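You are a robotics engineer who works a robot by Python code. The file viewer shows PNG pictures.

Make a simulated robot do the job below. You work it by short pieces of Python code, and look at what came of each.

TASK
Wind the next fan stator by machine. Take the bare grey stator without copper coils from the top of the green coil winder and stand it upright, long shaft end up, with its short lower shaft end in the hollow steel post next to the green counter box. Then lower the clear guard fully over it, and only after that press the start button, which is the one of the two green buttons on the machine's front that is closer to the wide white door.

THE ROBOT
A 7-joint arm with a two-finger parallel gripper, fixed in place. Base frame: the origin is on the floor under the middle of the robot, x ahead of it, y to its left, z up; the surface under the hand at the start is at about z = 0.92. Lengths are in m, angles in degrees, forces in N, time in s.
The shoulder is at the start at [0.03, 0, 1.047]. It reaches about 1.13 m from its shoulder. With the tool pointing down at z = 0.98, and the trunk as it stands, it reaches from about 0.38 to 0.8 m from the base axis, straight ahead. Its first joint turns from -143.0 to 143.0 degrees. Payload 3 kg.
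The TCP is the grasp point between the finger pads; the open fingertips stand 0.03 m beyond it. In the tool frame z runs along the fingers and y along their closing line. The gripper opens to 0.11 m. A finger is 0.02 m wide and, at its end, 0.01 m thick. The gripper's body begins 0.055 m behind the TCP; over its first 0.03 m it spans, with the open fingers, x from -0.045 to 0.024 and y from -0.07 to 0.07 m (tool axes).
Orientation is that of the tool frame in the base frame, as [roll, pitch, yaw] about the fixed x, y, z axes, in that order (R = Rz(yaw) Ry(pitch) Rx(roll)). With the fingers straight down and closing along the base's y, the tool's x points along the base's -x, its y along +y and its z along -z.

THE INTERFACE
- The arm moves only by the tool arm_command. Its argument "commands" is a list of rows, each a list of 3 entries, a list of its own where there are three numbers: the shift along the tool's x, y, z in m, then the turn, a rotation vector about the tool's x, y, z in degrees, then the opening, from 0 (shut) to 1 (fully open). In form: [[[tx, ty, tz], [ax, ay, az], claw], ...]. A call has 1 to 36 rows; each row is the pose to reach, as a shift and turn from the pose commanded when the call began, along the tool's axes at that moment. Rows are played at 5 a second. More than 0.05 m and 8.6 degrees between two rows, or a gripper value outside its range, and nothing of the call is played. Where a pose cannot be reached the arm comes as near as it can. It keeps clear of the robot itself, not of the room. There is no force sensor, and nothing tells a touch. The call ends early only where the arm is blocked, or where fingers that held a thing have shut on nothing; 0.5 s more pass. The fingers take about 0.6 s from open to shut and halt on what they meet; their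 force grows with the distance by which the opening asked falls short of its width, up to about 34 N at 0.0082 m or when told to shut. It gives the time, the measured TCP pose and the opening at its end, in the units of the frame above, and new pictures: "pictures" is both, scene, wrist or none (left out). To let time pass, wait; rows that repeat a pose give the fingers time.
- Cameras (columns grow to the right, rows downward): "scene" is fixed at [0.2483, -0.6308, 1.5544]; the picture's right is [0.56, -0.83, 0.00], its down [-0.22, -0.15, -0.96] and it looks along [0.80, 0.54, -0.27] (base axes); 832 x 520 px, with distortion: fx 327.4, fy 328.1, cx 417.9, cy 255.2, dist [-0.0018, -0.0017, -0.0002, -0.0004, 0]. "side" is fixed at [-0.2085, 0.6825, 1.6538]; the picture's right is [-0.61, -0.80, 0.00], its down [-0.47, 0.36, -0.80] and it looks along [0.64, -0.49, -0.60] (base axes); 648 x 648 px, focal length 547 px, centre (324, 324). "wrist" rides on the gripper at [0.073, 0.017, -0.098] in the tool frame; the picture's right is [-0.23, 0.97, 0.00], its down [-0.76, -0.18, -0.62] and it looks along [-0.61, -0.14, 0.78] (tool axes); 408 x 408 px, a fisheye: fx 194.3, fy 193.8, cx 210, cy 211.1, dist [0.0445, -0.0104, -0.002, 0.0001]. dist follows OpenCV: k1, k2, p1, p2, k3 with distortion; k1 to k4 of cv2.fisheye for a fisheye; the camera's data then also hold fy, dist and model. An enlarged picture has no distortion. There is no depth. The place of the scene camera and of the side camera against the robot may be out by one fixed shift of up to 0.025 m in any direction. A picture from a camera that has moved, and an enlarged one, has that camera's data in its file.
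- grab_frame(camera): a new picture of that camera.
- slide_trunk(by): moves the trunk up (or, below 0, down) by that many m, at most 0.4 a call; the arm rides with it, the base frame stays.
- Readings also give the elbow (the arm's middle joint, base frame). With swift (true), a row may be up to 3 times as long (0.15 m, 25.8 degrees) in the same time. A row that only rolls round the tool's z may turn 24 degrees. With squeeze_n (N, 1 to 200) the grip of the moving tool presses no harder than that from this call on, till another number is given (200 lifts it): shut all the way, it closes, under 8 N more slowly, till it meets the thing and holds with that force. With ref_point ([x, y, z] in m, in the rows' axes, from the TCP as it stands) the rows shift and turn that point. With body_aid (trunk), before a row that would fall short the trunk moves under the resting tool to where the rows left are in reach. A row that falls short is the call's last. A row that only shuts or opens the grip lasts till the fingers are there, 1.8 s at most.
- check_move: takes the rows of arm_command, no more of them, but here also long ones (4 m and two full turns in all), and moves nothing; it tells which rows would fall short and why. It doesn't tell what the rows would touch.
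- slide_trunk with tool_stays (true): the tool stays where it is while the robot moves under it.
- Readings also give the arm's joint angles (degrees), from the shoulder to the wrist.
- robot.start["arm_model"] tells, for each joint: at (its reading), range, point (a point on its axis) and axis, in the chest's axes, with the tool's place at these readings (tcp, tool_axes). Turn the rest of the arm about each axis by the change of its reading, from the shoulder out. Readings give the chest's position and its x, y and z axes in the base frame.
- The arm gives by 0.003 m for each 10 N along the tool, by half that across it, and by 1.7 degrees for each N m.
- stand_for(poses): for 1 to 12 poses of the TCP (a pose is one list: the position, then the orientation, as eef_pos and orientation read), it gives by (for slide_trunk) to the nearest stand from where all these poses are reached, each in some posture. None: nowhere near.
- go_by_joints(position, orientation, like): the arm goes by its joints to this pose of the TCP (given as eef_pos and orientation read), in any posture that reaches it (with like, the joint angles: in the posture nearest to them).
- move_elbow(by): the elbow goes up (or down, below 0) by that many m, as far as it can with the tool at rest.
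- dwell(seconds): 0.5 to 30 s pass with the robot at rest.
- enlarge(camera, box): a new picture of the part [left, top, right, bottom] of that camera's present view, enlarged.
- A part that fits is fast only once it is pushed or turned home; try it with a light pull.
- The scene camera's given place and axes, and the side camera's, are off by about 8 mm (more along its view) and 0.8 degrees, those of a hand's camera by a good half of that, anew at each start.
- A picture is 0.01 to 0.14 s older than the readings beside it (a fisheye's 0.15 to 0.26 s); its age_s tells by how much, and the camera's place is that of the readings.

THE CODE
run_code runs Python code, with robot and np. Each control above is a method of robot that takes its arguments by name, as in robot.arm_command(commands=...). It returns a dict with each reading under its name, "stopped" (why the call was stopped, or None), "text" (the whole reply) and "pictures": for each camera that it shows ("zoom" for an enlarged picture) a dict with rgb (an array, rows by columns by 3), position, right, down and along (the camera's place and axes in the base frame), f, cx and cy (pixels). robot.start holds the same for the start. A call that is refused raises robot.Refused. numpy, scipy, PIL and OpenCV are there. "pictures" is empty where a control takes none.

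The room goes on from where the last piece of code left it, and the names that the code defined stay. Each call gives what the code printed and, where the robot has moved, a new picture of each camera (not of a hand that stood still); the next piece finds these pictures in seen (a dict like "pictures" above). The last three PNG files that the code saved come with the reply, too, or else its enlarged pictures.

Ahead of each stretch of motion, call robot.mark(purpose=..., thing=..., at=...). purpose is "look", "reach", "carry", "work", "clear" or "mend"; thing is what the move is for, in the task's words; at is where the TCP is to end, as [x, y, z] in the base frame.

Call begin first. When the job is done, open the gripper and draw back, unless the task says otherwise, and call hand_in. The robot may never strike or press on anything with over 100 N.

Request:
begin()

```text
The code runs in /workdir/runs/start0.
t: 0.0
eef_pos: [0.4076, -0.0218, 1.4555]
orientation: [179.9, 0.0, 180.0]
grip_width: 0.1101
joint angles: [1.0, 1.5, 1.0, 14.8, -2.2, 38.7, -2.2]
elbow: [0.1698, -0.0111, 1.6659]
trunk travel left (down, up): [-0.425, 0.065]
chest position: [0.0001, 0.001, 1.1304]
chest axes: [[1.0, 0.0, -0.0003], [0.0, 1.0, 0.0], [0.0003, 0.0, 1.0]]
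at 0 s; pictures: scene, wrist, side
```

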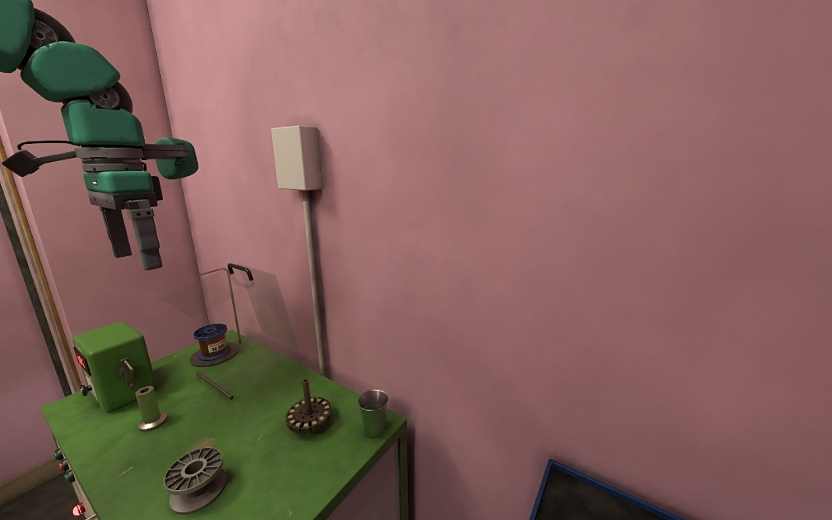

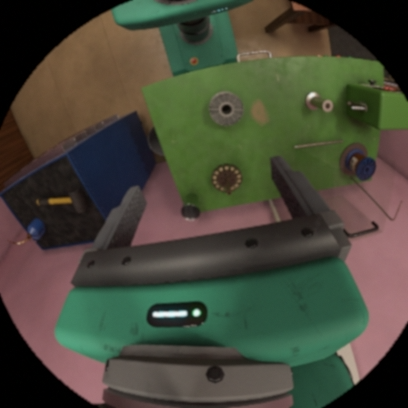

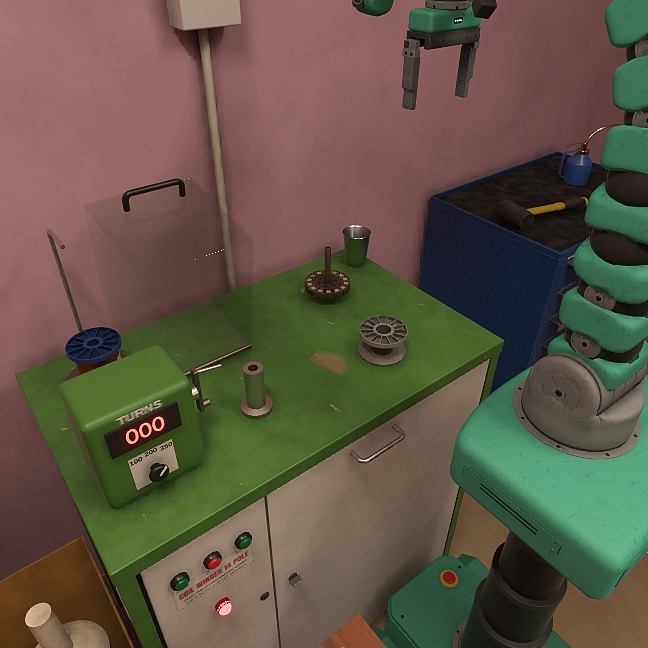

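```python
print(robot.start.keys())
print(robot.start['arm_model'])
for k,v in robot.start['pictures'].items():
    print(k,{a:b for a,b in v.items() if a!='rgb'})
from PIL import Image
def Z(cam,box,name):
    r=robot.enlarge(camera=cam,box=box)
    p=r['pictures']['zoom']
    Image.fromarray(p['rgb']).save(name+'.png')
    print(name,p['rgb'].shape,{a:b for a,b in p.items() if a!='rgb'})
    return p
z1=Z('side',[280,220,420,380],'z1')
z2=Z('scene',[270,365,350,445],'z2')
z3=Z('side',[60,160,300,400],'z3')
```

```text
dict_keys(['stopped', 'text', 't', 'eef_pos', 'orientation', 'grip_width', 'joint angles', 'elbow', 'trunk travel left (down, up)', 'chest position', 'chest axes', 'pictures', 'arm_model'])
{'at': [1.03, 1.52, 1.0, 14.83, -2.22, 38.69, -2.18], 'range': [[-141.0, 141.0], [-24.0, 37.0], [-36.0, 36.0], [-17.0, 37.0], [-164.0, 164.0], [-39.0, 39.0], [-172.0, 172.0]], 'point': [[0.0296, 0.0, -0.0835], [0.0353, -0.0001, 0.1453], [0.0467, -0.0016, 0.2888], [0.1709, -0.0127, 0.535], [0.2355, -0.0151, 0.5666], [0.4073, -0.0216, 0.5226], [0.4074, -0.0216, 0.4626]], 'axis': [[0.0003, 0.0, -1.0], [0.0538, 2.9995, 0.0], [1.9934, -0.0358, -0.1585], [0.0828, 3.9967, 0.1388], [0.8974, -0.0339, 0.4399], [0.1132, 2.9979, -0.0002], [0.0004, -0.0001, -1.0]], 'slides': [False, False, False, False, False, False, False], 'tcp': [0.4074, -0.0216, 0.3276], 'tool_axes': [[-1.0, -0.0003, -0.0004], [-0.0003, 1.0, -0.0001], [0.0004, -0.0001, -1.0]]}
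scene {'position': array([ 0.2483, -0.6308,  1.5544]), 'right': array([ 0.5619, -0.8272,  0.    ]), 'down': array([-0.223 , -0.1515, -0.963 ]), 'along': array([ 0.7966,  0.5411, -0.2696]), 'f': 327.4, 'cx': 417.9, 'cy': 255.2, 'fy': 328.1, 'dist': array([-0.0018, -0.0017, -0.0002, -0.0004,  0.    ]), 'model': 'radial', 'age_s': 0.097}
wrist {'position': array([ 0.3357, -0.0031,  1.5547]), 'right': array([ 2.266e-01,  9.740e-01, -7.000e-04]), 'down': array([ 0.7632, -0.177 ,  0.6216]), 'along': array([ 0.6052, -0.1414, -0.7834]), 'f': 194.3, 'cx': 210.0, 'cy': 211.1, 'fy': 193.8, 'dist': array([ 0.0445, -0.0104, -0.002 ,  0.0001]), 'model': 'fisheye', 'age_s': 0.199}
side {'position': array([-0.2085,  0.6825,  1.6538]), 'right': array([-0.6058, -0.7956,  0.    ]), 'down': array([-0.475 ,  0.3616, -0.8023]), 'along': array([ 0.6383, -0.486 , -0.597 ]), 'f': 546.7, 'cx': 324.0, 'cy': 324.0, 'age_s': 0.068}
z1 (648, 648, 3) {'position': array([-0.2085,  0.6825,  1.6538]), 'right': array([-0.6058, -0.7956,  0.    ]), 'down': array([-0.475 ,  0.3616, -0.8023]), 'along': array([ 0.6383, -0.486 , -0.597 ]), 'f': 2214.2, 'cx': 218.7, 'cy': 421.2, 'age_s': 0.068}
z2 (518, 832, 3) {'position': array([ 0.2483, -0.6308,  1.5544]), 'right': array([ 0.5619, -0.8272,  0.    ]), 'down': array([-0.223 , -0.1515, -0.963 ]), 'along': array([ 0.7966,  0.5411, -0.2696]), 'f': 2120.4, 'cx': 1115.2, 'cy': -710.2, 'age_s': 0.097}
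z3 (648, 648, 3) {'position': array([-0.2085,  0.6825,  1.6538]), 'right': array([-0.6058, -0.7956,  0.    ]), 'down': array([-0.475 ,  0.3616, -0.8023]), 'along': array([ 0.6383, -0.486 , -0.597 ]), 'f': 1476.1, 'cx': 712.8, 'cy': 442.8, 'age_s': 0.068}
at 0 s; pictures: z1.png, z2.png, z3.png
```

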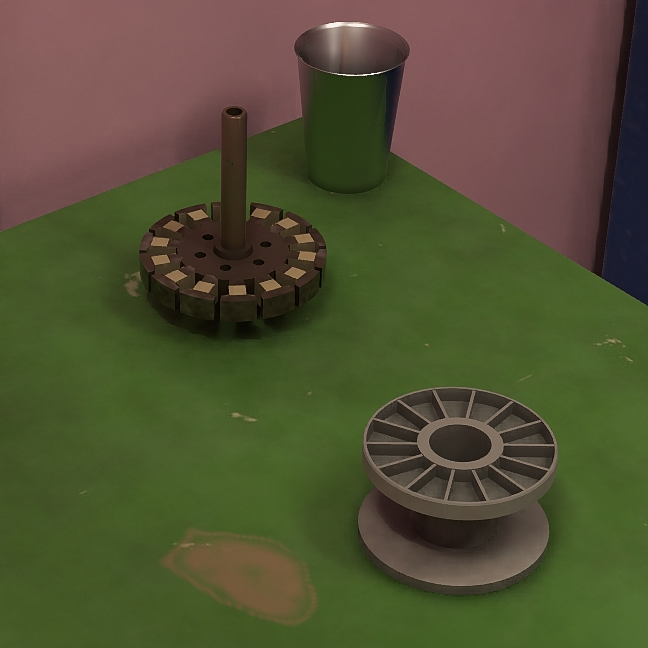

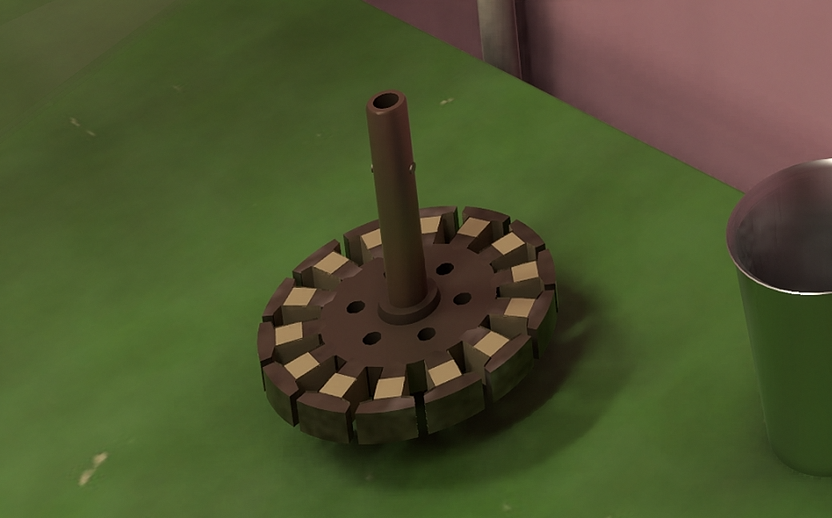

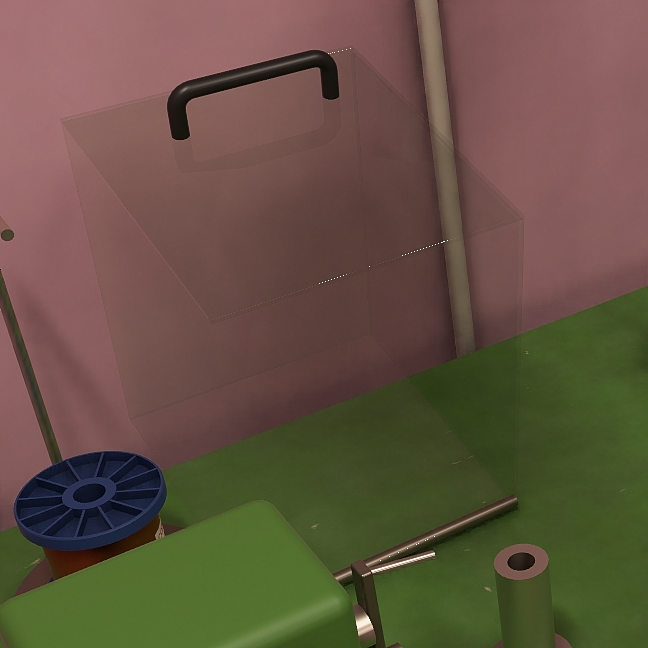

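```python
z4=Z('scene',[140,240,320,420],'z4')
z5=Z('side',[140,490,320,648],'z5')
z6=Z('side',[175,325,285,435],'z6')
```

```text
z4 (518, 832, 3) {'position': array([ 0.2483, -0.6308,  1.5544]), 'right': array([ 0.5619, -0.8272,  0.    ]), 'down': array([-0.223 , -0.1515, -0.963 ]), 'along': array([ 0.7966,  0.5411, -0.2696]), 'f': 942.0, 'cx': 957.4, 'cy': 43.6, 'age_s': 0.097}
z5 (648, 648, 3) {'position': array([-0.2085,  0.6825,  1.6538]), 'right': array([-0.6058, -0.7956,  0.    ]), 'down': array([-0.475 ,  0.3616, -0.8023]), 'along': array([ 0.6383, -0.486 , -0.597 ]), 'f': 1968.2, 'cx': 662.4, 'cy': -518.4, 'age_s': 0.068}
z6 (648, 648, 3) {'position': array([-0.2085,  0.6825,  1.6538]), 'right': array([-0.6058, -0.7956,  0.    ]), 'down': array([-0.475 ,  0.3616, -0.8023]), 'along': array([ 0.6383, -0.486 , -0.597 ]), 'f': 3220.6, 'cx': 877.7, 'cy': -5.9, 'age_s': 0.068}
at 0 s; pictures: z4.png, z5.png, z6.png
```

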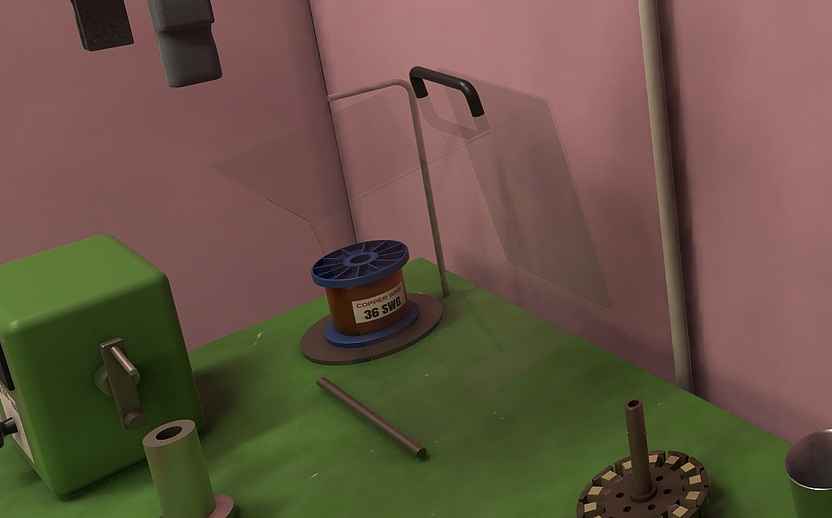

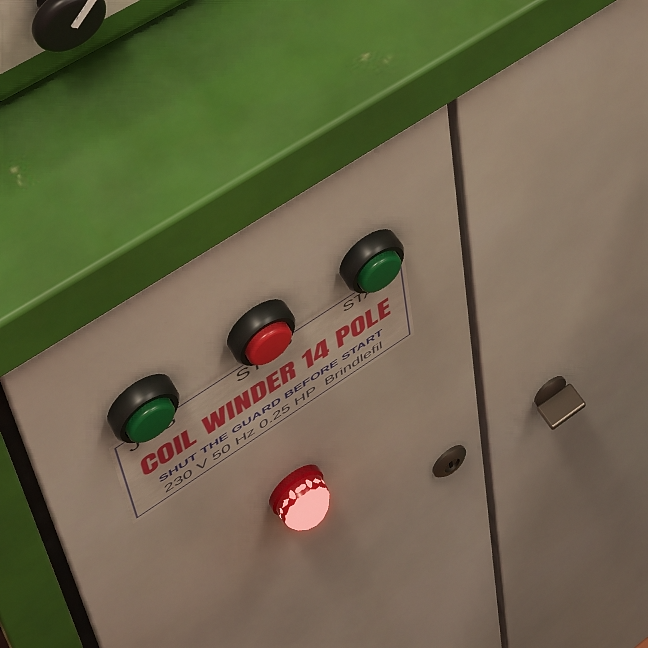

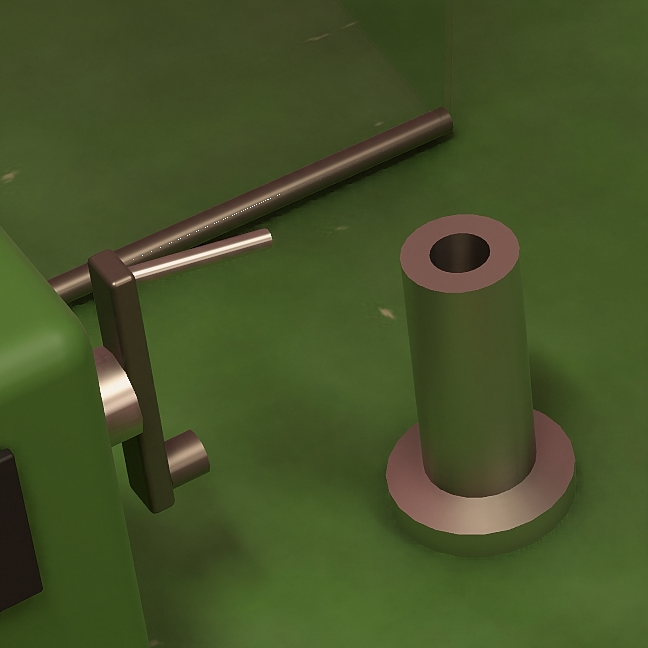

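```python
z7=Z('scene',[95,345,195,445],'z7')
z8=Z('scene',[30,430,120,520],'z8')
z9=Z('wrist',[270,60,408,250],'z9')
```

```text
z7 (518, 832, 3) {'position': array([ 0.2483, -0.6308,  1.5544]), 'right': array([ 0.5619, -0.8272,  0.    ]), 'down': array([-0.223 , -0.1515, -0.963 ]), 'along': array([ 0.7966,  0.5411, -0.2696]), 'f': 1685.1, 'cx': 1824.5, 'cy': -461.9, 'age_s': 0.097}
z8 (518, 832, 3) {'position': array([ 0.2483, -0.6308,  1.5544]), 'right': array([ 0.5619, -0.8272,  0.    ]), 'down': array([-0.223 , -0.1515, -0.963 ]), 'along': array([ 0.7966,  0.5411, -0.2696]), 'f': 1843.8, 'cx': 2360.6, 'cy': -986.7, 'age_s': 0.097}
z9 (408, 408, 3) {'position': array([ 0.3357, -0.0031,  1.5547]), 'right': array([ 2.266e-01,  9.740e-01, -7.000e-04]), 'down': array([ 0.7632, -0.177 ,  0.6216]), 'along': array([ 0.6052, -0.1414, -0.7834]), 'f': 166.6, 'cx': 50.6, 'cy': 357.1, 'age_s': 0.199}
at 0 s; pictures: z7.png, z8.png, z9.png
```

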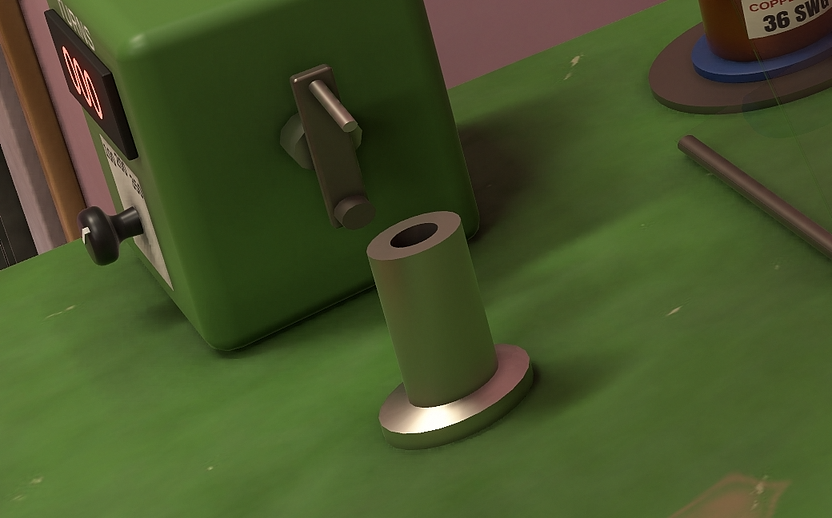

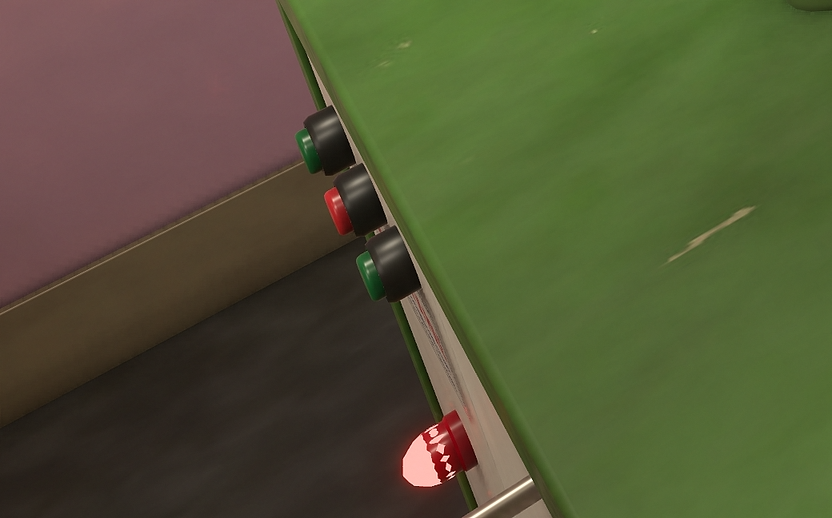

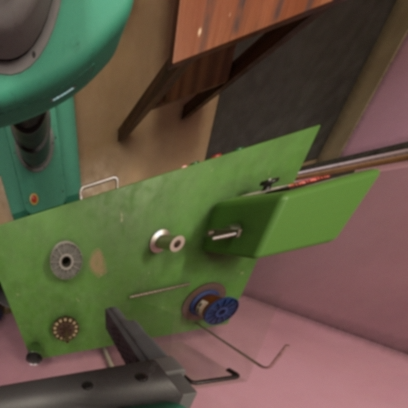

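```python
import cv2
np.set_printoptions(precision=4,suppress=True,linewidth=160)
def ray(p,u,v):
    f=p['f'];fy=p.get('fy',f)
    if p.get('model')=='fisheye':
        K=np.array([[f,0,p['cx']],[0,fy,p['cy']],[0,0,1]])
        xd,yd=(u-p['cx'])/f,(v-p['cy'])/fy
        td=np.hypot(xd,yd);t=td;k=p['dist']
        for i in range(30): t=td/(1+k[0]*t**2+k[1]*t**4+k[2]*t**6+k[3]*t**8)
        d=np.sin(t)*(xd/td*p['right']+yd/td*p['down'])+np.cos(t)*p['along']
    else:
        x,y=(u-p['cx'])/f,(v-p['cy'])/fy
        if p.get('model')=='radial':
            K=np.array([[f,0,p['cx']],[0,fy,p['cy']],[0,0,1]])
            x,y=cv2.undistortPoints(np.array([[[u,v]]],float),K,np.array(p['dist']))[0,0]
        d=x*p['right']+y*p['down']+p['along']
    return np.array(p['position']),d/np.linalg.norm(d)
def tri(*rs):
    A=np.zeros((3,3));b=np.zeros(3)
    for o,d in rs:
        M=np.eye(3)-np.outer(d,d);A+=M;b+=M@o
    x=np.linalg.solve(A,b)
    return x,[round(float(np.linalg.norm(np.cross(x-o,d))),4) for o,d in rs]
def onz(r,z):
    o,d=r;return o+d*(z-o[2])/d[2]
def proj(p,X):
    X=np.array(X)-p['position'];x,y,z=X@p['right'],X@p['down'],X@p['along']
    f=p['f'];fy=p.get('fy',f)
    if p.get('model')=='fisheye':
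        r=np.hypot(x,y);t=np.arctan2(r,z);k=p['dist'];td=t*(1+k[0]*t**2+k[1]*t**4+k[2]*t**6+k[3]*t**8)
        return np.array([f*td*x/r+p['cx'],fy*td*y/r+p['cy']]).T
    return np.array([f*x/z+p['cx'],fy*y/z+p['cy']]).T
S=robot.start['pictures']
pts={'stator top':[(z1,234,111),(z2,386,100)],
'stator hub':[(z1,233,247),(z2,408,298)],
'post top':[(z6,459.5,252.5),(z7,414,235)],
'post top3':[(z6,459.5,252.5),(z7,414,235),(z9,177.5,243.5)],
'hinge R':[(z6,449,120),(z4,423,454)],
'hinge L':[(z7,686,143),(z9,187,285)],
'handle R foot':[(z3,331,97),(z4,478,114)],
'handle L foot':[(z3,180,137),(z4,421,95)],
'handle R top':[(z3,322,57),(z4,468,87)],
'handle L top':[(z3,180,93),(z4,416,72)],
'start':[(z5,380,271),(z8,367,277)],
'stop':[(z5,269,344),(z8,335,212)],
'jog':[(z5,151,420),(z8,305,151)],
'lamp':[(z5,305,508),(z8,420,462)],
'spool':[(z3,90,492),(z4,360,259)],
'cup':[(z1,352,47),(S['scene'],373,400)],
'reel':[(z1,460,443),(S['scene'],194,468)],
'corner BR':[(S['side'],358,248),(S['scene'],407,420)],
'corner BL':[(S['side'],17,374),(z4,420,258)],
'corner FL':[(S['side'],110,575),(S['scene'],41,407)],
'guard top R':[(z3,352,48),(z4,548,100)],
'guard lip R':[(z3,523,218),(z4,311,222)],
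'guard lip L':[(z3,212,320),(z4,213,165)],
'guard back R':[(z3,372,338),(z4,612,306)],
'finger far':[(S['side'],409,107),(S['scene'],122,255)],
'finger near':[(S['side'],461,96),(S['scene'],153,267)],
}
for k,v in pts.items(): print(k,*tri(*[ray(*a) for a in v]))
```

```text
stator top [ 0.6741 -0.0036  1.0377] [0.0047, 0.0047]
stator hub [ 0.6744 -0.0039  0.9463] [0.0047, 0.0047]
post top [0.4463 0.3374 1.007 ] [0.0065, 0.0065]
post top3 [0.4499 0.3327 1.0044] [0.0072, 0.0089, 0.0072]
hinge R [0.6079 0.2527 0.9141] [0.0055, 0.0055]
hinge L [0.5978 0.4277 0.9339] [0.0087, 0.0087]
handle R foot [0.7345 0.3016 1.2234] [0.0043, 0.0043]
handle L foot [0.7326 0.4118 1.2242] [0.0048, 0.0048]
handle R top [0.7302 0.305  1.2543] [0.0051, 0.0051]
handle L top [0.729  0.4062 1.2539] [0.006, 0.006]
start [0.2847 0.4684 0.7918] [0.0076, 0.0076]
stop [0.2842 0.5278 0.7913] [0.0077, 0.0077]
jog [0.2838 0.5867 0.7916] [0.0078, 0.0078]
lamp [0.2825 0.5278 0.6398] [0.0084, 0.0084]
spool [0.6935 0.5388 1.0047] [0.0069, 0.0069]
cup [ 0.7506 -0.1577  0.9994] [0.0048, 0.0048]
reel [0.429  0.0369 0.9662] [0.0059, 0.0059]
corner BR [ 0.8124 -0.2129  0.9128] [0.002, 0.002]
corner BL [0.8193 0.6747 0.9085] [0.007, 0.007]
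corner FL [0.2931 0.6739 0.9036] [0.0079, 0.0079]
guard top R [0.7873 0.2581 1.2322] [0.0043, 0.0043]
guard lip R [0.5539 0.2557 1.1883] [0.0056, 0.0056]
guard lip L [0.5538 0.4687 1.1905] [0.005, 0.005]
guard back R [0.8358 0.2602 0.9579] [0.0011, 0.0011]
finger far [0.4027 0.0516 1.4164] [0.0048, 0.0048]
finger near [ 0.405  -0.0689  1.4153] [0.0031, 0.0031]
at 0 s; pictures: none, as the robot has not moved
```

```python
f1=Z('side',[385,15,495,125],'f1')
f2=Z('scene',[70,190,200,275],'f2')
w1=Z('wrist',[175,150,255,230],'w1')
```

```text
f1 (648, 648, 3) {'position': array([-0.2085,  0.6825,  1.6538]), 'right': array([-0.6058, -0.7956,  0.    ]), 'down': array([-0.475 ,  0.3616, -0.8023]), 'along': array([ 0.6383, -0.486 , -0.597 ]), 'f': 3220.6, 'cx': -359.3, 'cy': 1820.3, 'age_s': 0.068}
f2 (518, 832, 3) {'position': array([ 0.2483, -0.6308,  1.5544]), 'right': array([ 0.5619, -0.8272,  0.    ]), 'down': array([-0.223 , -0.1515, -0.963 ]), 'along': array([ 0.7966,  0.5411, -0.2696]), 'f': 1993.8, 'cx': 2142.2, 'cy': 396.9, 'age_s': 0.097}
w1 (408, 408, 3) {'position': array([ 0.3357, -0.0031,  1.5547]), 'right': array([ 0.2266,  0.974 , -0.0007]), 'down': array([ 0.7632, -0.177 ,  0.6216]), 'along': array([ 0.6052, -0.1414, -0.7834]), 'f': 949.8, 'cx': 177.8, 'cy': 313.3, 'age_s': 0.199}
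at 0 s; pictures: f1.png, f2.png, w1.png
```

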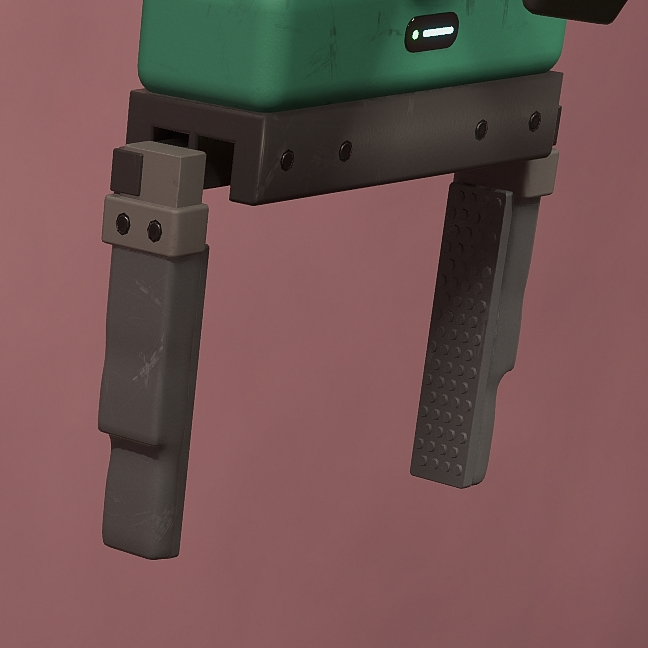

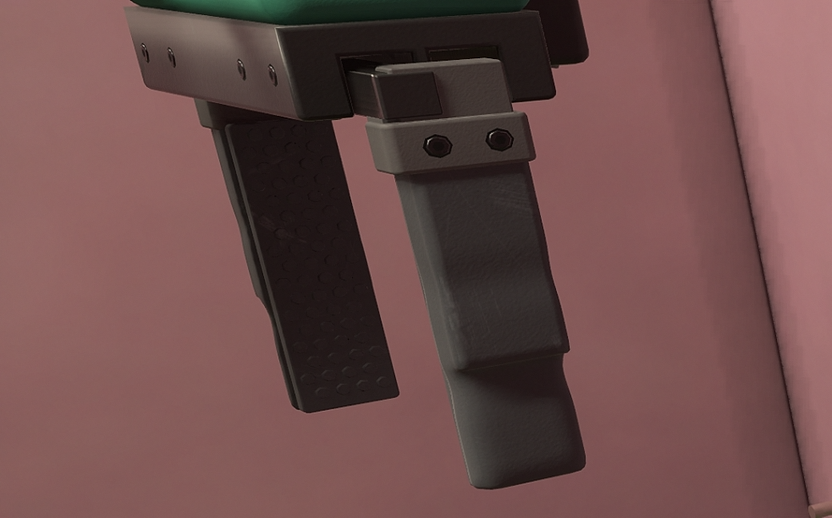

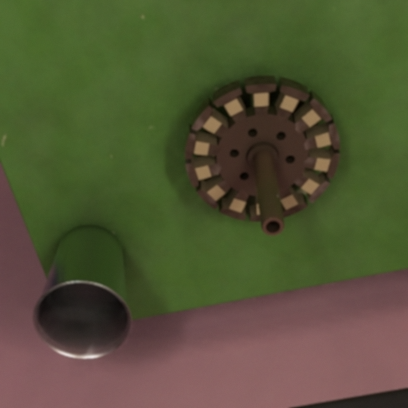

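```python
w2=Z('wrist',[290,75,370,155],'w2')
w3=Z('wrist',[190,45,280,135],'w3')
w4=Z('wrist',[315,145,405,240],'w4')
```

```text
w2 (408, 408, 3) {'position': array([ 0.3357, -0.0031,  1.5547]), 'right': array([ 0.2266,  0.974 , -0.0007]), 'down': array([ 0.7632, -0.177 ,  0.6216]), 'along': array([ 0.6052, -0.1414, -0.7834]), 'f': 467.9, 'cx': -208.4, 'cy': 539.7, 'age_s': 0.199}
w3 (408, 408, 3) {'position': array([ 0.3357, -0.0031,  1.5547]), 'right': array([ 0.2266,  0.974 , -0.0007]), 'down': array([ 0.7632, -0.177 ,  0.6216]), 'along': array([ 0.6052, -0.1414, -0.7834]), 'f': 538.0, 'cx': 107.3, 'cy': 629.9, 'age_s': 0.199}
w4 (408, 408, 3) {'position': array([ 0.3357, -0.0031,  1.5547]), 'right': array([ 0.2266,  0.974 , -0.0007]), 'down': array([ 0.7632, -0.177 ,  0.6216]), 'along': array([ 0.6052, -0.1414, -0.7834]), 'f': 420.8, 'cx': -249.7, 'cy': 269.1, 'age_s': 0.199}
at 0 s; pictures: w2.png, w3.png, w4.png
```

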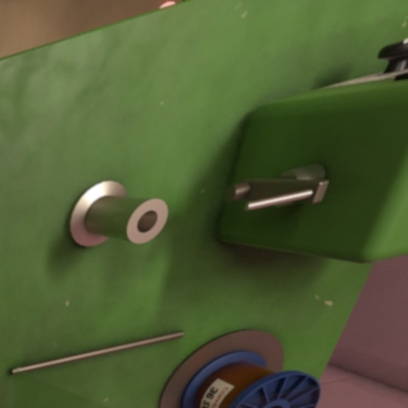

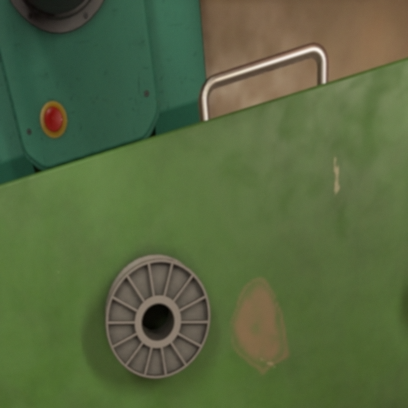

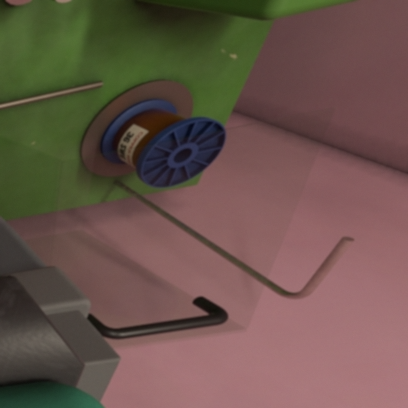

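```python
s1=Z('scene',[110,430,250,517],'s1')
s2=Z('scene',[330,370,430,450],'s2')
s3=Z('side',[0,215,130,390],'s3')
```

```text
s1 (518, 832, 3) {'position': array([ 0.2483, -0.6308,  1.5544]), 'right': array([ 0.5619, -0.8272,  0.    ]), 'down': array([-0.223 , -0.1515, -0.963 ]), 'along': array([ 0.7966,  0.5411, -0.2696]), 'f': 1920.4, 'cx': 1817.0, 'cy': -1024.7, 'age_s': 0.097}
s2 (518, 832, 3) {'position': array([ 0.2483, -0.6308,  1.5544]), 'right': array([ 0.5619, -0.8272,  0.    ]), 'down': array([-0.223 , -0.1515, -0.963 ]), 'along': array([ 0.7966,  0.5411, -0.2696]), 'f': 2122.6, 'cx': 661.6, 'cy': -743.4, 'age_s': 0.097}
s3 (648, 648, 3) {'position': array([-0.2085,  0.6825,  1.6538]), 'right': array([-0.6058, -0.7956,  0.    ]), 'down': array([-0.475 ,  0.3616, -0.8023]), 'along': array([ 0.6383, -0.486 , -0.597 ]), 'f': 2024.4, 'cx': 1199.7, 'cy': 403.6, 'age_s': 0.068}
at 0 s; pictures: s1.png, s2.png, s3.png
```

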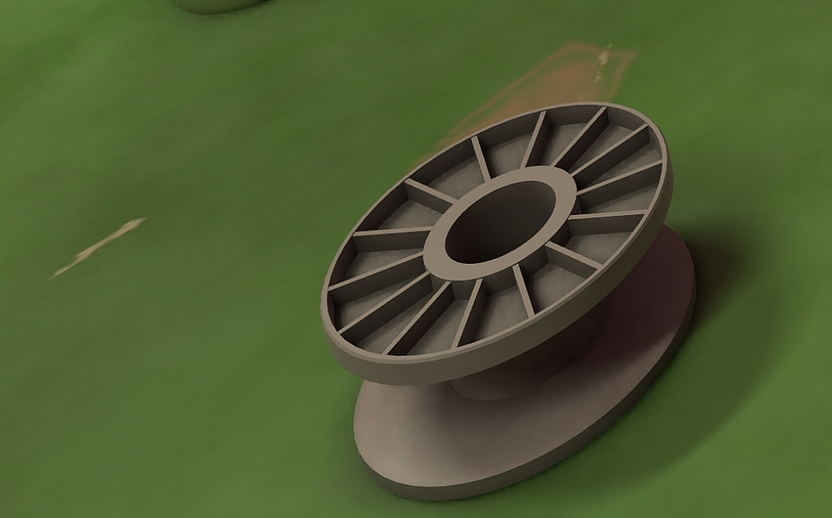

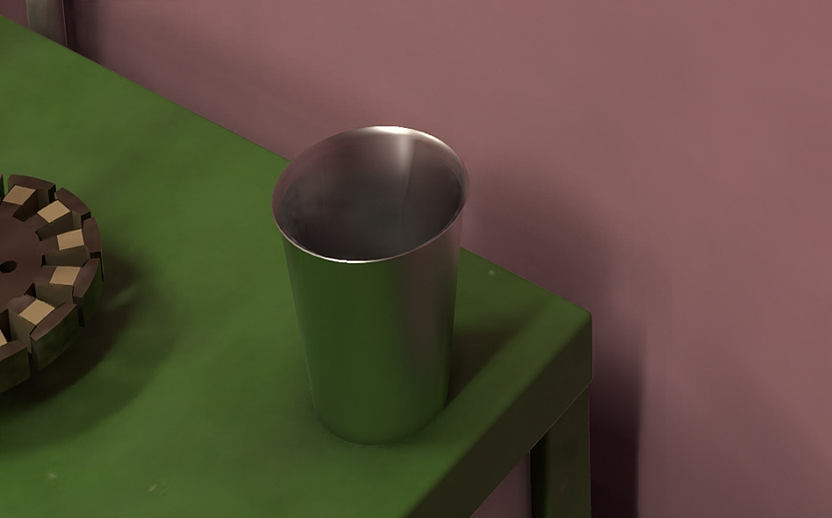

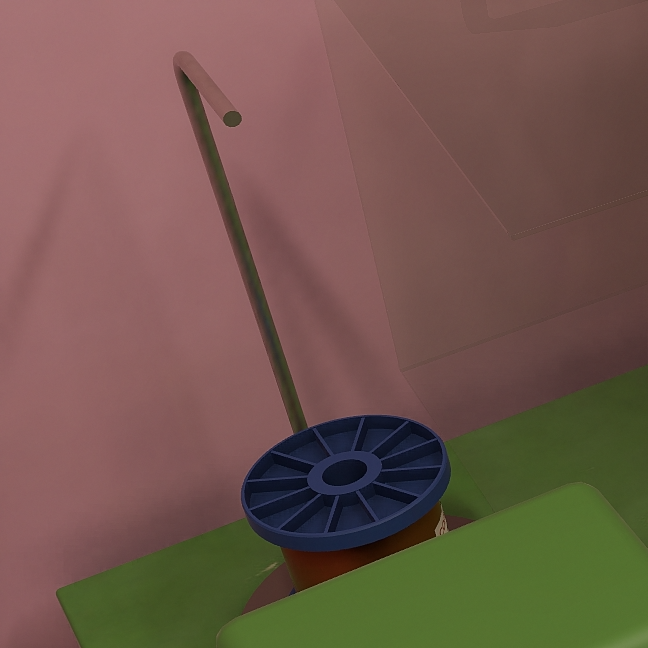

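```python
w5=Z('wrist',[105,175,165,235],'w5')
w6=Z('wrist',[255,145,315,205],'w6')
s4=Z('side',[0,430,420,648],'s4')
```

```text
w5 (408, 408, 3) {'position': array([ 0.3357, -0.0031,  1.5547]), 'right': array([ 0.2266,  0.974 , -0.0007]), 'down': array([ 0.7632, -0.177 ,  0.6216]), 'along': array([ 0.6052, -0.1414, -0.7834]), 'f': 1123.9, 'cx': 672.1, 'cy': 243.4, 'age_s': 0.199}
w6 (408, 408, 3) {'position': array([ 0.3357, -0.0031,  1.5547]), 'right': array([ 0.2266,  0.974 , -0.0007]), 'down': array([ 0.7632, -0.177 ,  0.6216]), 'along': array([ 0.6052, -0.1414, -0.7834]), 'f': 1072.4, 'cx': -252.3, 'cy': 429.3, 'age_s': 0.199}
s4 (648, 648, 3) {'position': array([-0.2085,  0.6825,  1.6538]), 'right': array([-0.6058, -0.7956,  0.    ]), 'down': array([-0.475 ,  0.3616, -0.8023]), 'along': array([ 0.6383, -0.486 , -0.597 ]), 'f': 843.5, 'cx': 499.9, 'cy': 148.1, 'age_s': 0.068}
at 0 s; pictures: w5.png, w6.png, s4.png
```

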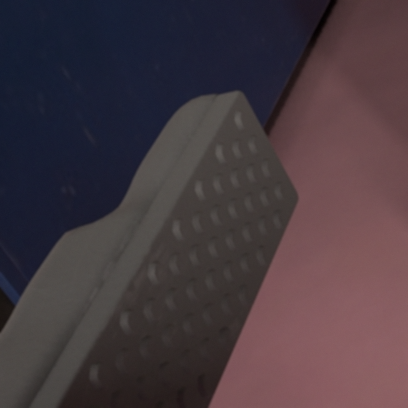

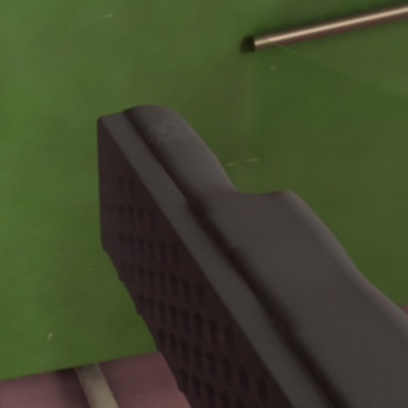

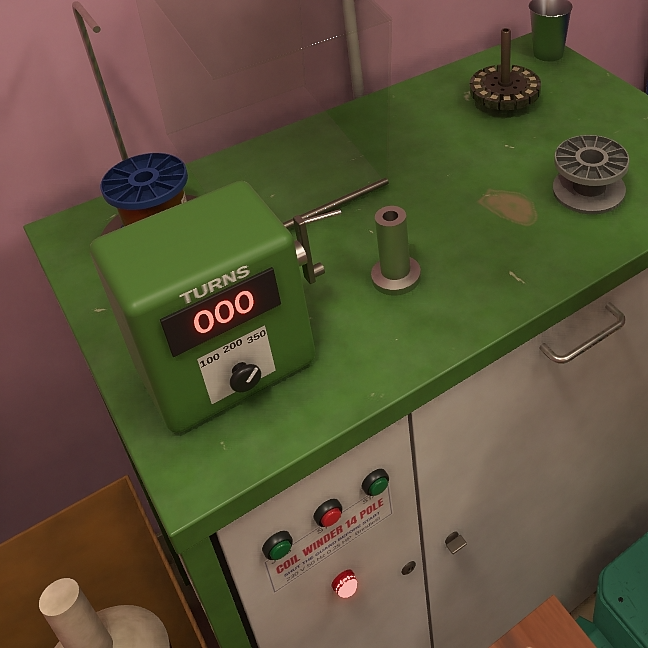

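```python
from scipy.spatial.transform import Rotation as Rot, Slerp
from scipy.optimize import least_squares
def RR(o): return Rot.from_euler('xyz',o,degrees=True).as_matrix()
P0=np.array(robot.start['eef_pos']);R0=RR(robot.start['orientation'])
def camid(p):
    if np.allclose(p['position'],S['side']['position'],atol=1e-3): return 0
    if np.allclose(p['position'],S['scene']['position'],atol=1e-3): return 1
    return 2
def corr(p,c):
    i=camid(p);d=c[6*i:6*i+6]
    M=np.array([p['right'],p['down'],p['along']]).T
    M2=M@Rot.from_rotvec(d[3:]).as_matrix()
    q=dict(p);q['position']=p['position']+M@d[:3]+(c[18:21] if i<2 else 0)
    q['right'],q['down'],q['along']=M2.T
    return q
obs={'stator top':[(z1,234,111),(z2,386,100),(w1,273,226)],
'stator hub':[(z1,233,247),(z2,408,298),(w1,262,157)],
'post top':[(z6,459.5,252.5),(z7,414,235),(w2,147,221)],
'post base':[(z6,481,468),(z7,455,389)],
'hinge R':[(z6,449,120),(z4,423,454),(w2,11,372),(w6,251,44)],
'hinge L':[(z7,686,143),(w2,183,334),(w4,102,85)],
'handle R foot':[(z3,331,97),(z4,478,114)],
'handle L foot':[(z3,180,137),(z4,421,95),(w4,199,302)],
'start':[(z5,380,271),(z8,367,277)],
'stop':[(z5,269,344),(z8,335,212)],
'jog':[(z5,151,420),(z8,305,151)],
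'spool':[(s3,344.5,472),(z4,360,259),(w4,183,155)],
'cup':[(z1,352,48),(s2,371,193),(w1,82.5,319.5)],
'reel':[(z1,460,443),(s1,500,222),(w3,158,321)],
'corner BR':[(s2,592,313)],
'corner BL':[(s3,55,590),(z4,420,258),(w4,199,184)],
'rod tip':[(s3,232,119),(z4,329,97),(w4,350,239)],
'needle':[(z6,270,236),(z7,350,126),(w2,247,206)],
'chip1':[(z6,386,313),(z7,674,311),(w2,67,303)],
'chip2':[(s4,516.5,277),(s1,98,247),(w3,337,175)],
'chip3':[(s4,99,310),(w2,328,302),(w4,232,56)],
'guard top R':[(z3,352,48),(z4,548,100)],
'guard lip R':[(z3,523,218),(z4,311,222)],
'guard lip L':[(z3,212,320),(z4,213,165)],
}
def T(P,R,v): return P+R@np.array(v)
h=0.055
known=[(T(P0,R0,[-.01,-h,.03]),f1,411,474),(T(P0,R0,[.01,-h,.03]),f1,464,488),(T(P0,R0,[.01,h,.03]),f1,178,556),
(T(P0,R0,[.01,h,.03]),f2,303,412),(T(P0,R0,[-.01,h,.03]),f2,399,396),
(T(P0,R0,[.01,-h,.03]),w5,240,91),(T(P0,R0,[-.01,-h,.03]),w5,298,197),(T(P0,R0,[.01,h,.03]),w6,98,118),(T(P0,R0,[-.01,h,.03]),w6,102,247)]
cons=[('post top','post base',0),('post top','post base',1),('stator top','stator hub',0),('stator top','stator hub',1),('hinge R','hinge L',2),('chip1','chip2',2),('chip1','chip3',2),('chip1','corner BL',2),('start','jog',2),('handle R foot','handle L foot',2)]
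del obs['corner BR']
def BA(verbose=True):
    names=list(obs)
    X0=np.array([tri(*[ray(*a) for a in obs[n]])[0] for n in names])
    def perp(q,u,v,X):
        o,d=ray(q,u,v);e=np.cross(X-o,d);return e
    def res(x):
        c=x[:21];X=dict(zip(names,x[21:].reshape(-1,3)));r=[]
        for n in names:
            for p,u,v in obs[n]:
                dist=np.linalg.norm(X[n]-p['position'])
                r+=list(perp(corr(p,c),u,v,X[n])/(0.0004+dist*(0.0012 if camid(p)==2 else 0.0004)))
        for Xk,p,u,v in known: r+=list(perp(corr(p,c),u,v,Xk)/0.001)
        for a,b,i in cons: r.append((X[a][i]-X[b][i])/0.0007)
        sg=np.array(([.006,.006,.009]+[.01]*3)*2+[.004]*3+[.006]*3+[.012]*3)
        return np.r_[r,c/sg]
    s=least_squares(res,np.r_[np.zeros(21),X0.ravel()],loss='soft_l1',x_scale=0.01)
    c=s.x[:21];X=dict(zip(names,s.x[21:].reshape(-1,3)))
    if verbose:
        print(c[:6],c[6:12],c[12:18],c[18:],s.cost,sep='\n')
        for n in names: print(n,X[n],[round(1000*float(np.linalg.norm(perp(corr(p,c),u,v,X[n]))),1) for p,u,v in obs[n]])
        print([round(1000*float(np.linalg.norm(perp(corr(p,c),u,v,Xk))),1) for Xk,p,u,v in known])
    return c,X
C,X=BA()
```

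```text
[ 0.0035 -0.0009  0.0012  0.0001  0.0011  0.0002]
[-0.0007 -0.0019  0.0038  0.0022  0.0051  0.0059]
[ 0.0019  0.0016 -0.0086 -0.0019  0.0075  0.0028]
[ 0.0006 -0.0056  0.0086]
12.68682516860245
stator top [ 0.6749 -0.0125  1.0506] [0.1, 0.1, 0.5]
stator hub [ 0.6749 -0.0124  0.9598] [0.4, 0.3, 0.5]
post top [0.4498 0.3288 1.0201] [0.1, 0.1, 0.5]
post base [0.4498 0.3289 0.9295] [0.1, 0.1]
hinge R [0.6105 0.2443 0.9275] [0.8, 0.3, 0.7, 0.6]
hinge L [0.6107 0.4584 0.9274] [0.8, 0.4, 1.3]
handle R foot [0.7383 0.2905 1.2353] [0.6, 0.3]
handle L foot [0.7382 0.4006 1.2355] [0.4, 0.7, 1.8]
start [0.2883 0.4612 0.8072] [0.1, 0.1]
stop [0.2881 0.5203 0.8068] [0.0, 0.1]
jog [0.2879 0.579  0.8072] [0.1, 0.1]
spool [0.6983 0.5296 1.0168] [0.4, 0.3, 0.6]
cup [ 0.75   -0.1655  1.0121] [0.3, 0.1, 0.4]
reel [0.4305 0.0304 0.9803] [0.1, 0.1, 0.2]
corner BL [0.8262 0.6687 0.9202] [0.6, 1.2, 1.3]
rod tip [0.698  0.5294 1.2208] [0.2, 0.5, 0.7]
needle [0.4494 0.3886 1.0585] [0.0, 0.1, 0.2]
chip1 [0.5407 0.3114 0.9203] [0.1, 0.2, 0.5]
chip2 [0.3614 0.2121 0.9203] [0.2, 0.3, 0.6]
chip3 [0.6153 0.6336 0.9201] [0.7, 1.6, 1.6]
guard top R [0.7908 0.2469 1.2437] [0.1, 0.1]
guard lip R [0.5576 0.2453 1.2002] [0.3, 0.3]
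guard lip L [0.5592 0.4583 1.2021] [0.9, 1.0]
[0.6, 0.4, 0.7, 0.4, 0.8, 0.5, 0.4, 0.1, 0.1]
at 0 s; pictures: none, as the robot has not moved
```

```python
g1=Z('scene',[0,90,220,275],'g1')
g2=Z('side',[340,0,510,120],'g2')
def cr(p,u,v): return ray(corr(p,C),u,v)
def cp(p,Xs): return proj(corr(p,C),Xs)
def circ(c,r,n=72):
    t=np.linspace(0,2*np.pi,n);return np.array(c)+np.c_[r*np.cos(t),r*np.sin(t),0*t]
def draw(p,curves,name,col=(0,255,255)):
    im=p['rgb'].copy()
    for cu in curves:
        uv=cp(p,cu)
        cv2.polylines(im,[np.round(uv*16).astype(np.int32)],False,col,1,cv2.LINE_AA,4)
    Image.fromarray(im).save(name+'.png');return im
g3=Z('side',[290,240,365,315],'g3')
st=X['stator top']
draw(g3,[circ(st,0.007),circ([st[0],st[1],0.956],0.056),circ([st[0],st[1],0.938],0.056)],'g3');
```

```text
g1 (518, 832, 3) {'position': array([ 0.2483, -0.6308,  1.5544]), 'right': array([ 0.5619, -0.8272,  0.    ]), 'down': array([-0.223 , -0.1515, -0.963 ]), 'along': array([ 0.7966,  0.5411, -0.2696]), 'f': 911.6, 'cx': 1207.1, 'cy': 462.6, 'age_s': 0.097}
g2 (648, 648, 3) {'position': array([-0.2085,  0.6825,  1.6538]), 'right': array([-0.6058, -0.7956,  0.    ]), 'down': array([-0.475 ,  0.3616, -0.8023]), 'along': array([ 0.6383, -0.486 , -0.597 ]), 'f': 2083.9, 'cx': -61.0, 'cy': 1235.0, 'age_s': 0.068}
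g3 (648, 648, 3) {'position': array([-0.2085,  0.6825,  1.6538]), 'right': array([-0.6058, -0.7956,  0.    ]), 'down': array([-0.475 ,  0.3616, -0.8023]), 'along': array([ 0.6383, -0.486 , -0.597 ]), 'f': 4723.6, 'cx': 293.8, 'cy': 725.8, 'age_s': 0.068}
at 0 s; pictures: g1.png, g2.png, g3.png
```

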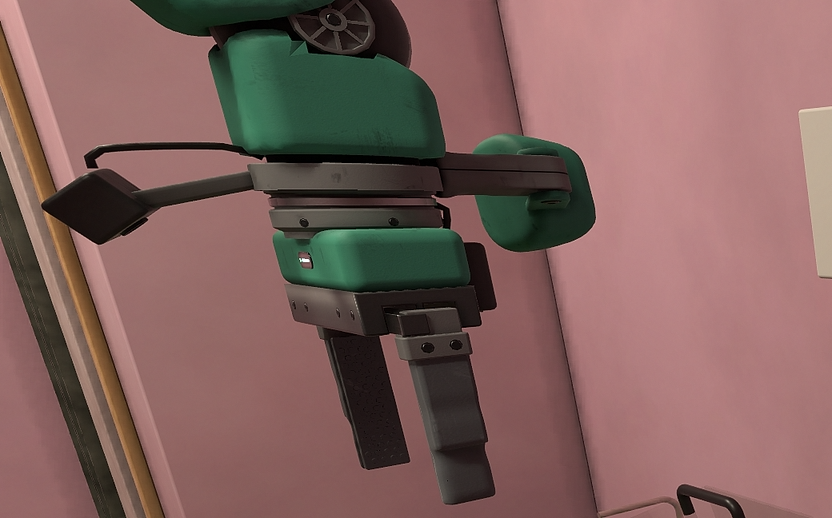

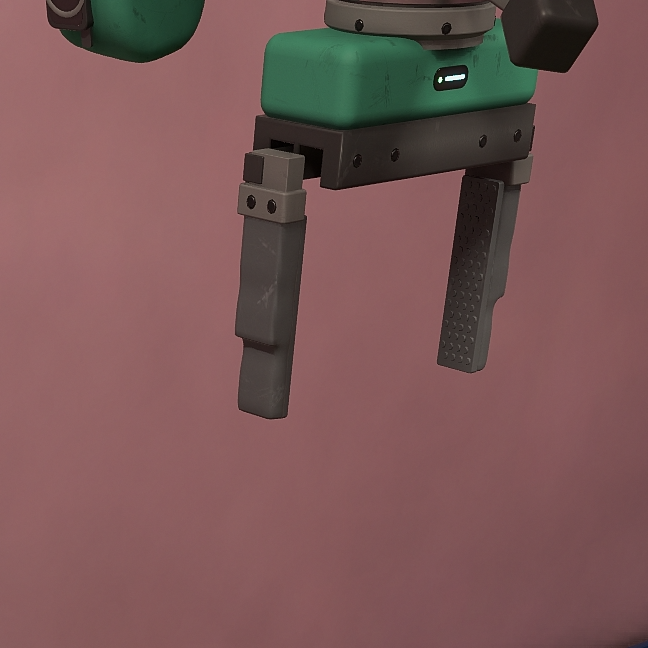

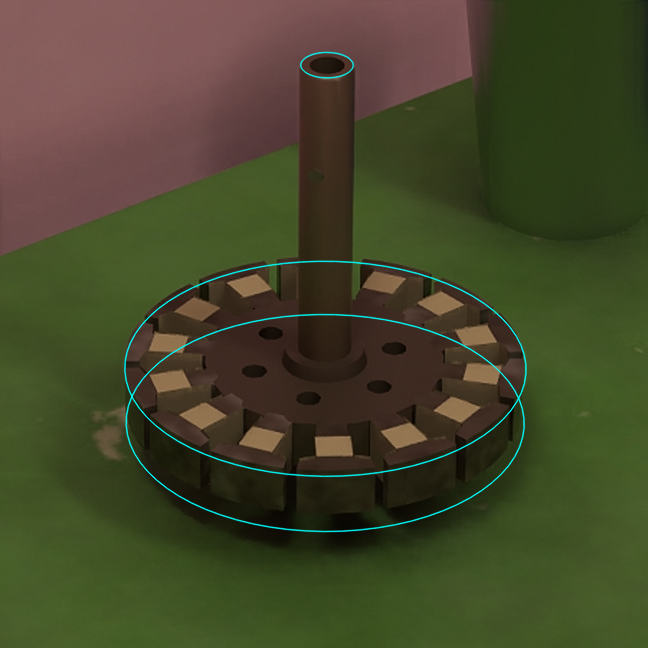

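```python
for a,b in [((535,250),(130,62)),((535,195),(135,0)),((565,175),(62,0))]:
    x,e=tri(cr(g1,*a),cr(g2,*b));print(R0.T@(x-P0),e)
x,e=tri(cr(g1,92,207),cr(g2,550,30));print('cam',R0.T@(x-P0),e)
def ony(r,y):
    o,d=r;return o+d*(y-o[1])/d[1]
for uv in [(596,210),(475,150),(530,252),(42,207),(99,244),(88,155)]: print(uv,R0.T@(ony(cr(g1,*uv),P0[1])-P0))
Rd=np.diag([-1.,1,-1])
def Rz(a): return Rot.from_euler('z',a,degrees=True).as_matrix()
def Ry(a): return Rot.from_euler('y',a,degrees=True).as_matrix()
def Rx(a): return Rot.from_euler('x',a,degrees=True).as_matrix()
def eul(R): return [float(v) for v in Rot.from_matrix(R).as_euler('xyz',degrees=True)]
cur={'P':P0.copy(),'R':R0.copy(),'g':1.0}
def row(P,R,g,base=None):
    b=base or cur
    return [[float(v) for v in b['R'].T@(np.array(P)-b['P'])],[float(v) for v in Rot.from_matrix(b['R'].T@R).as_rotvec(degrees=True)],float(g)]
r=robot.check_move(commands=[row([.675,-.0125,1.12],Rd,.5),row([.675,-.0125,1.025],Rd,.5),row([.675,-.0125,1.1],Rd,.5),row([.45,.1,1.15],Rd,.5),row([.45,.329,1.15],Rd,.5),row([.45,.329,1.10],Rd,.5)])
print(r['text'])
print(robot.stand_for(poses=[[.675,-.0125,1.025]+eul(Rd),[.675,-.0125,1.12]+eul(Rd),[.45,.329,1.15]+eul(Rd),[.45,.329,1.10]+eul(Rd)])['text'])
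```

```text
[-0.0938  0.0568 -0.0856] [0.0003, 0.0003]
[-0.0974  0.0528 -0.1125] [0.0061, 0.0061]
[-0.122   0.0697 -0.1183] [0.013, 0.013]
cam [ 0.0835  0.021  -0.1109] [0.0005, 0.0005]
(596, 210) [-0.108   0.0002 -0.1096]
(475, 150) [-0.054   0.0002 -0.1407]
(530, 252) [-0.0701  0.0002 -0.0868]
(42, 207) [ 0.0991  0.0002 -0.1114]
(99, 244) [ 0.0871  0.0002 -0.0962]
(88, 155) [ 0.0824  0.0002 -0.1323]
every row is in reach
by: 0.0
at 0 s; pictures: scene, wrist, side
```

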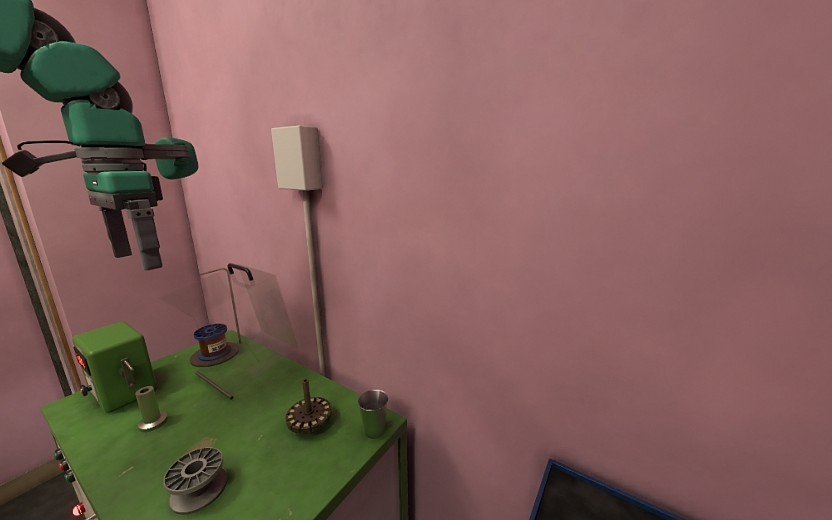

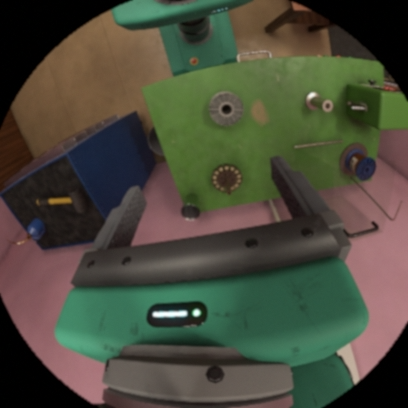

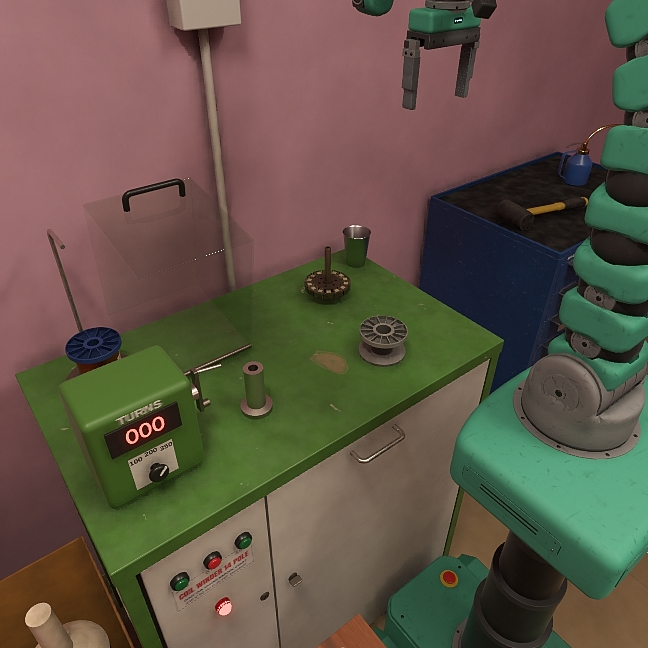

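```python
print('stool',tri(cr(s4,553,597),cr(z9,173,63)))
print('switchbox',tri(cr(S['side'],186,30),cr(S['scene'],280,187)),tri(cr(S['side'],241,24),cr(S['scene'],306,190)))
print('counter top',tri(cr(z3,262,500),cr(z4,168,275)),tri(cr(z3,345,597),cr(z7,135,42)))
H=np.array([0.6106,0.3455,0.9275]);B=np.array([0.7325,0.3455,1.2665])
a=draw(z3,[np.array([B+[0,-.045,0],B+[0,.045,0]])],'a');b=draw(z4,[np.array([B+[0,-.045,0],B+[0,.045,0]])],'b')
Image.fromarray(np.hstack([a[20:180,140:370],b[20:180,350:550]])).resize((1290,480)).save('b.png')
def Rg(t,yaw=90): return Ry(-t)@Rz(yaw)@Rd
def bar(a): return H+Ry(-a)@(B-H)
pre=[row([.45,.329,1.11],Rz(46)@Rd,.5),row([.45,.329,1.33],Rz(60)@Rd,.5)]
for t0,t1 in [(10,90),(10,60),(10,45),(0,45)]:
    rows=pre+[row(bar(a)-0.012*Rg(t0+(t1-t0)*a/80)[:,2],Rg(t0+(t1-t0)*a/80),.3) for a in range(0,81,10)]
    print(t0,t1,robot.check_move(commands=rows)['text'])
Bt=X['start']
for t in [45,60,75,90]:
  for az in [0,20]:
    R=Rz(az)@Rg(t)
    P=Bt-0.03*R[:,2]
    print(t,az,robot.stand_for(poses=[list(map(float,P+[.005,0,0]))+eul(R),list(map(float,P-[.04,0,0]))+eul(R)])['text'])
```

```text
stool (array([0.0921, 0.3755, 0.7759]), [0.0009, 0.0009])
switchbox (array([0.811 , 0.2046, 1.5025]), [0.0015, 0.0015]) (array([0.8104, 0.0919, 1.5006]), [0.0005, 0.0005])
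counter top (array([0.5079, 0.4683, 1.1031]), [0.0002, 0.0002]) (array([0.3966, 0.4679, 1.1056]), [0.0007, 0.0007])
10 90 would fall short: row 3, 4, 11 (row 3: joint 6 at its end (1 is at the shoulder); short by 0.091 m and 10.0 degrees; another posture of the arm reaches the last pose; with body_aid the robot looks for a place from which the rows are in reach)
10 60 would fall short: row 3, 4 (row 3: joint 6 at its end (1 is at the shoulder); short by 0.091 m and 10.0 degrees; another posture of the arm reaches the last pose; with body_aid the robot looks for a place from which the rows are in reach)
10 45 would fall short: row 3, 4 (row 3: joint 6 at its end (1 is at the shoulder); short by 0.091 m and 10.0 degrees; another posture of the arm reaches the last pose; with body_aid the robot looks for a place from which the rows are in reach)
0 45 would fall short: row 3, 4 (row 3: joint 6 at its end (1 is at the shoulder); short by 0.15 m and 16.0 degrees; another posture of the arm reaches the last pose; with body_aid the robot looks for a place from which the rows are in reach)
45 0 by: 0.0
45 20 by: 0.0
60 0 by: 0.0
60 20 by: 0.0
75 0 by: 0.0
75 20 by: 0.0
90 0 by: 0.0
90 20 by: 0.0
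at 0 s; pictures: scene, wrist, side, a.png, b.png
```

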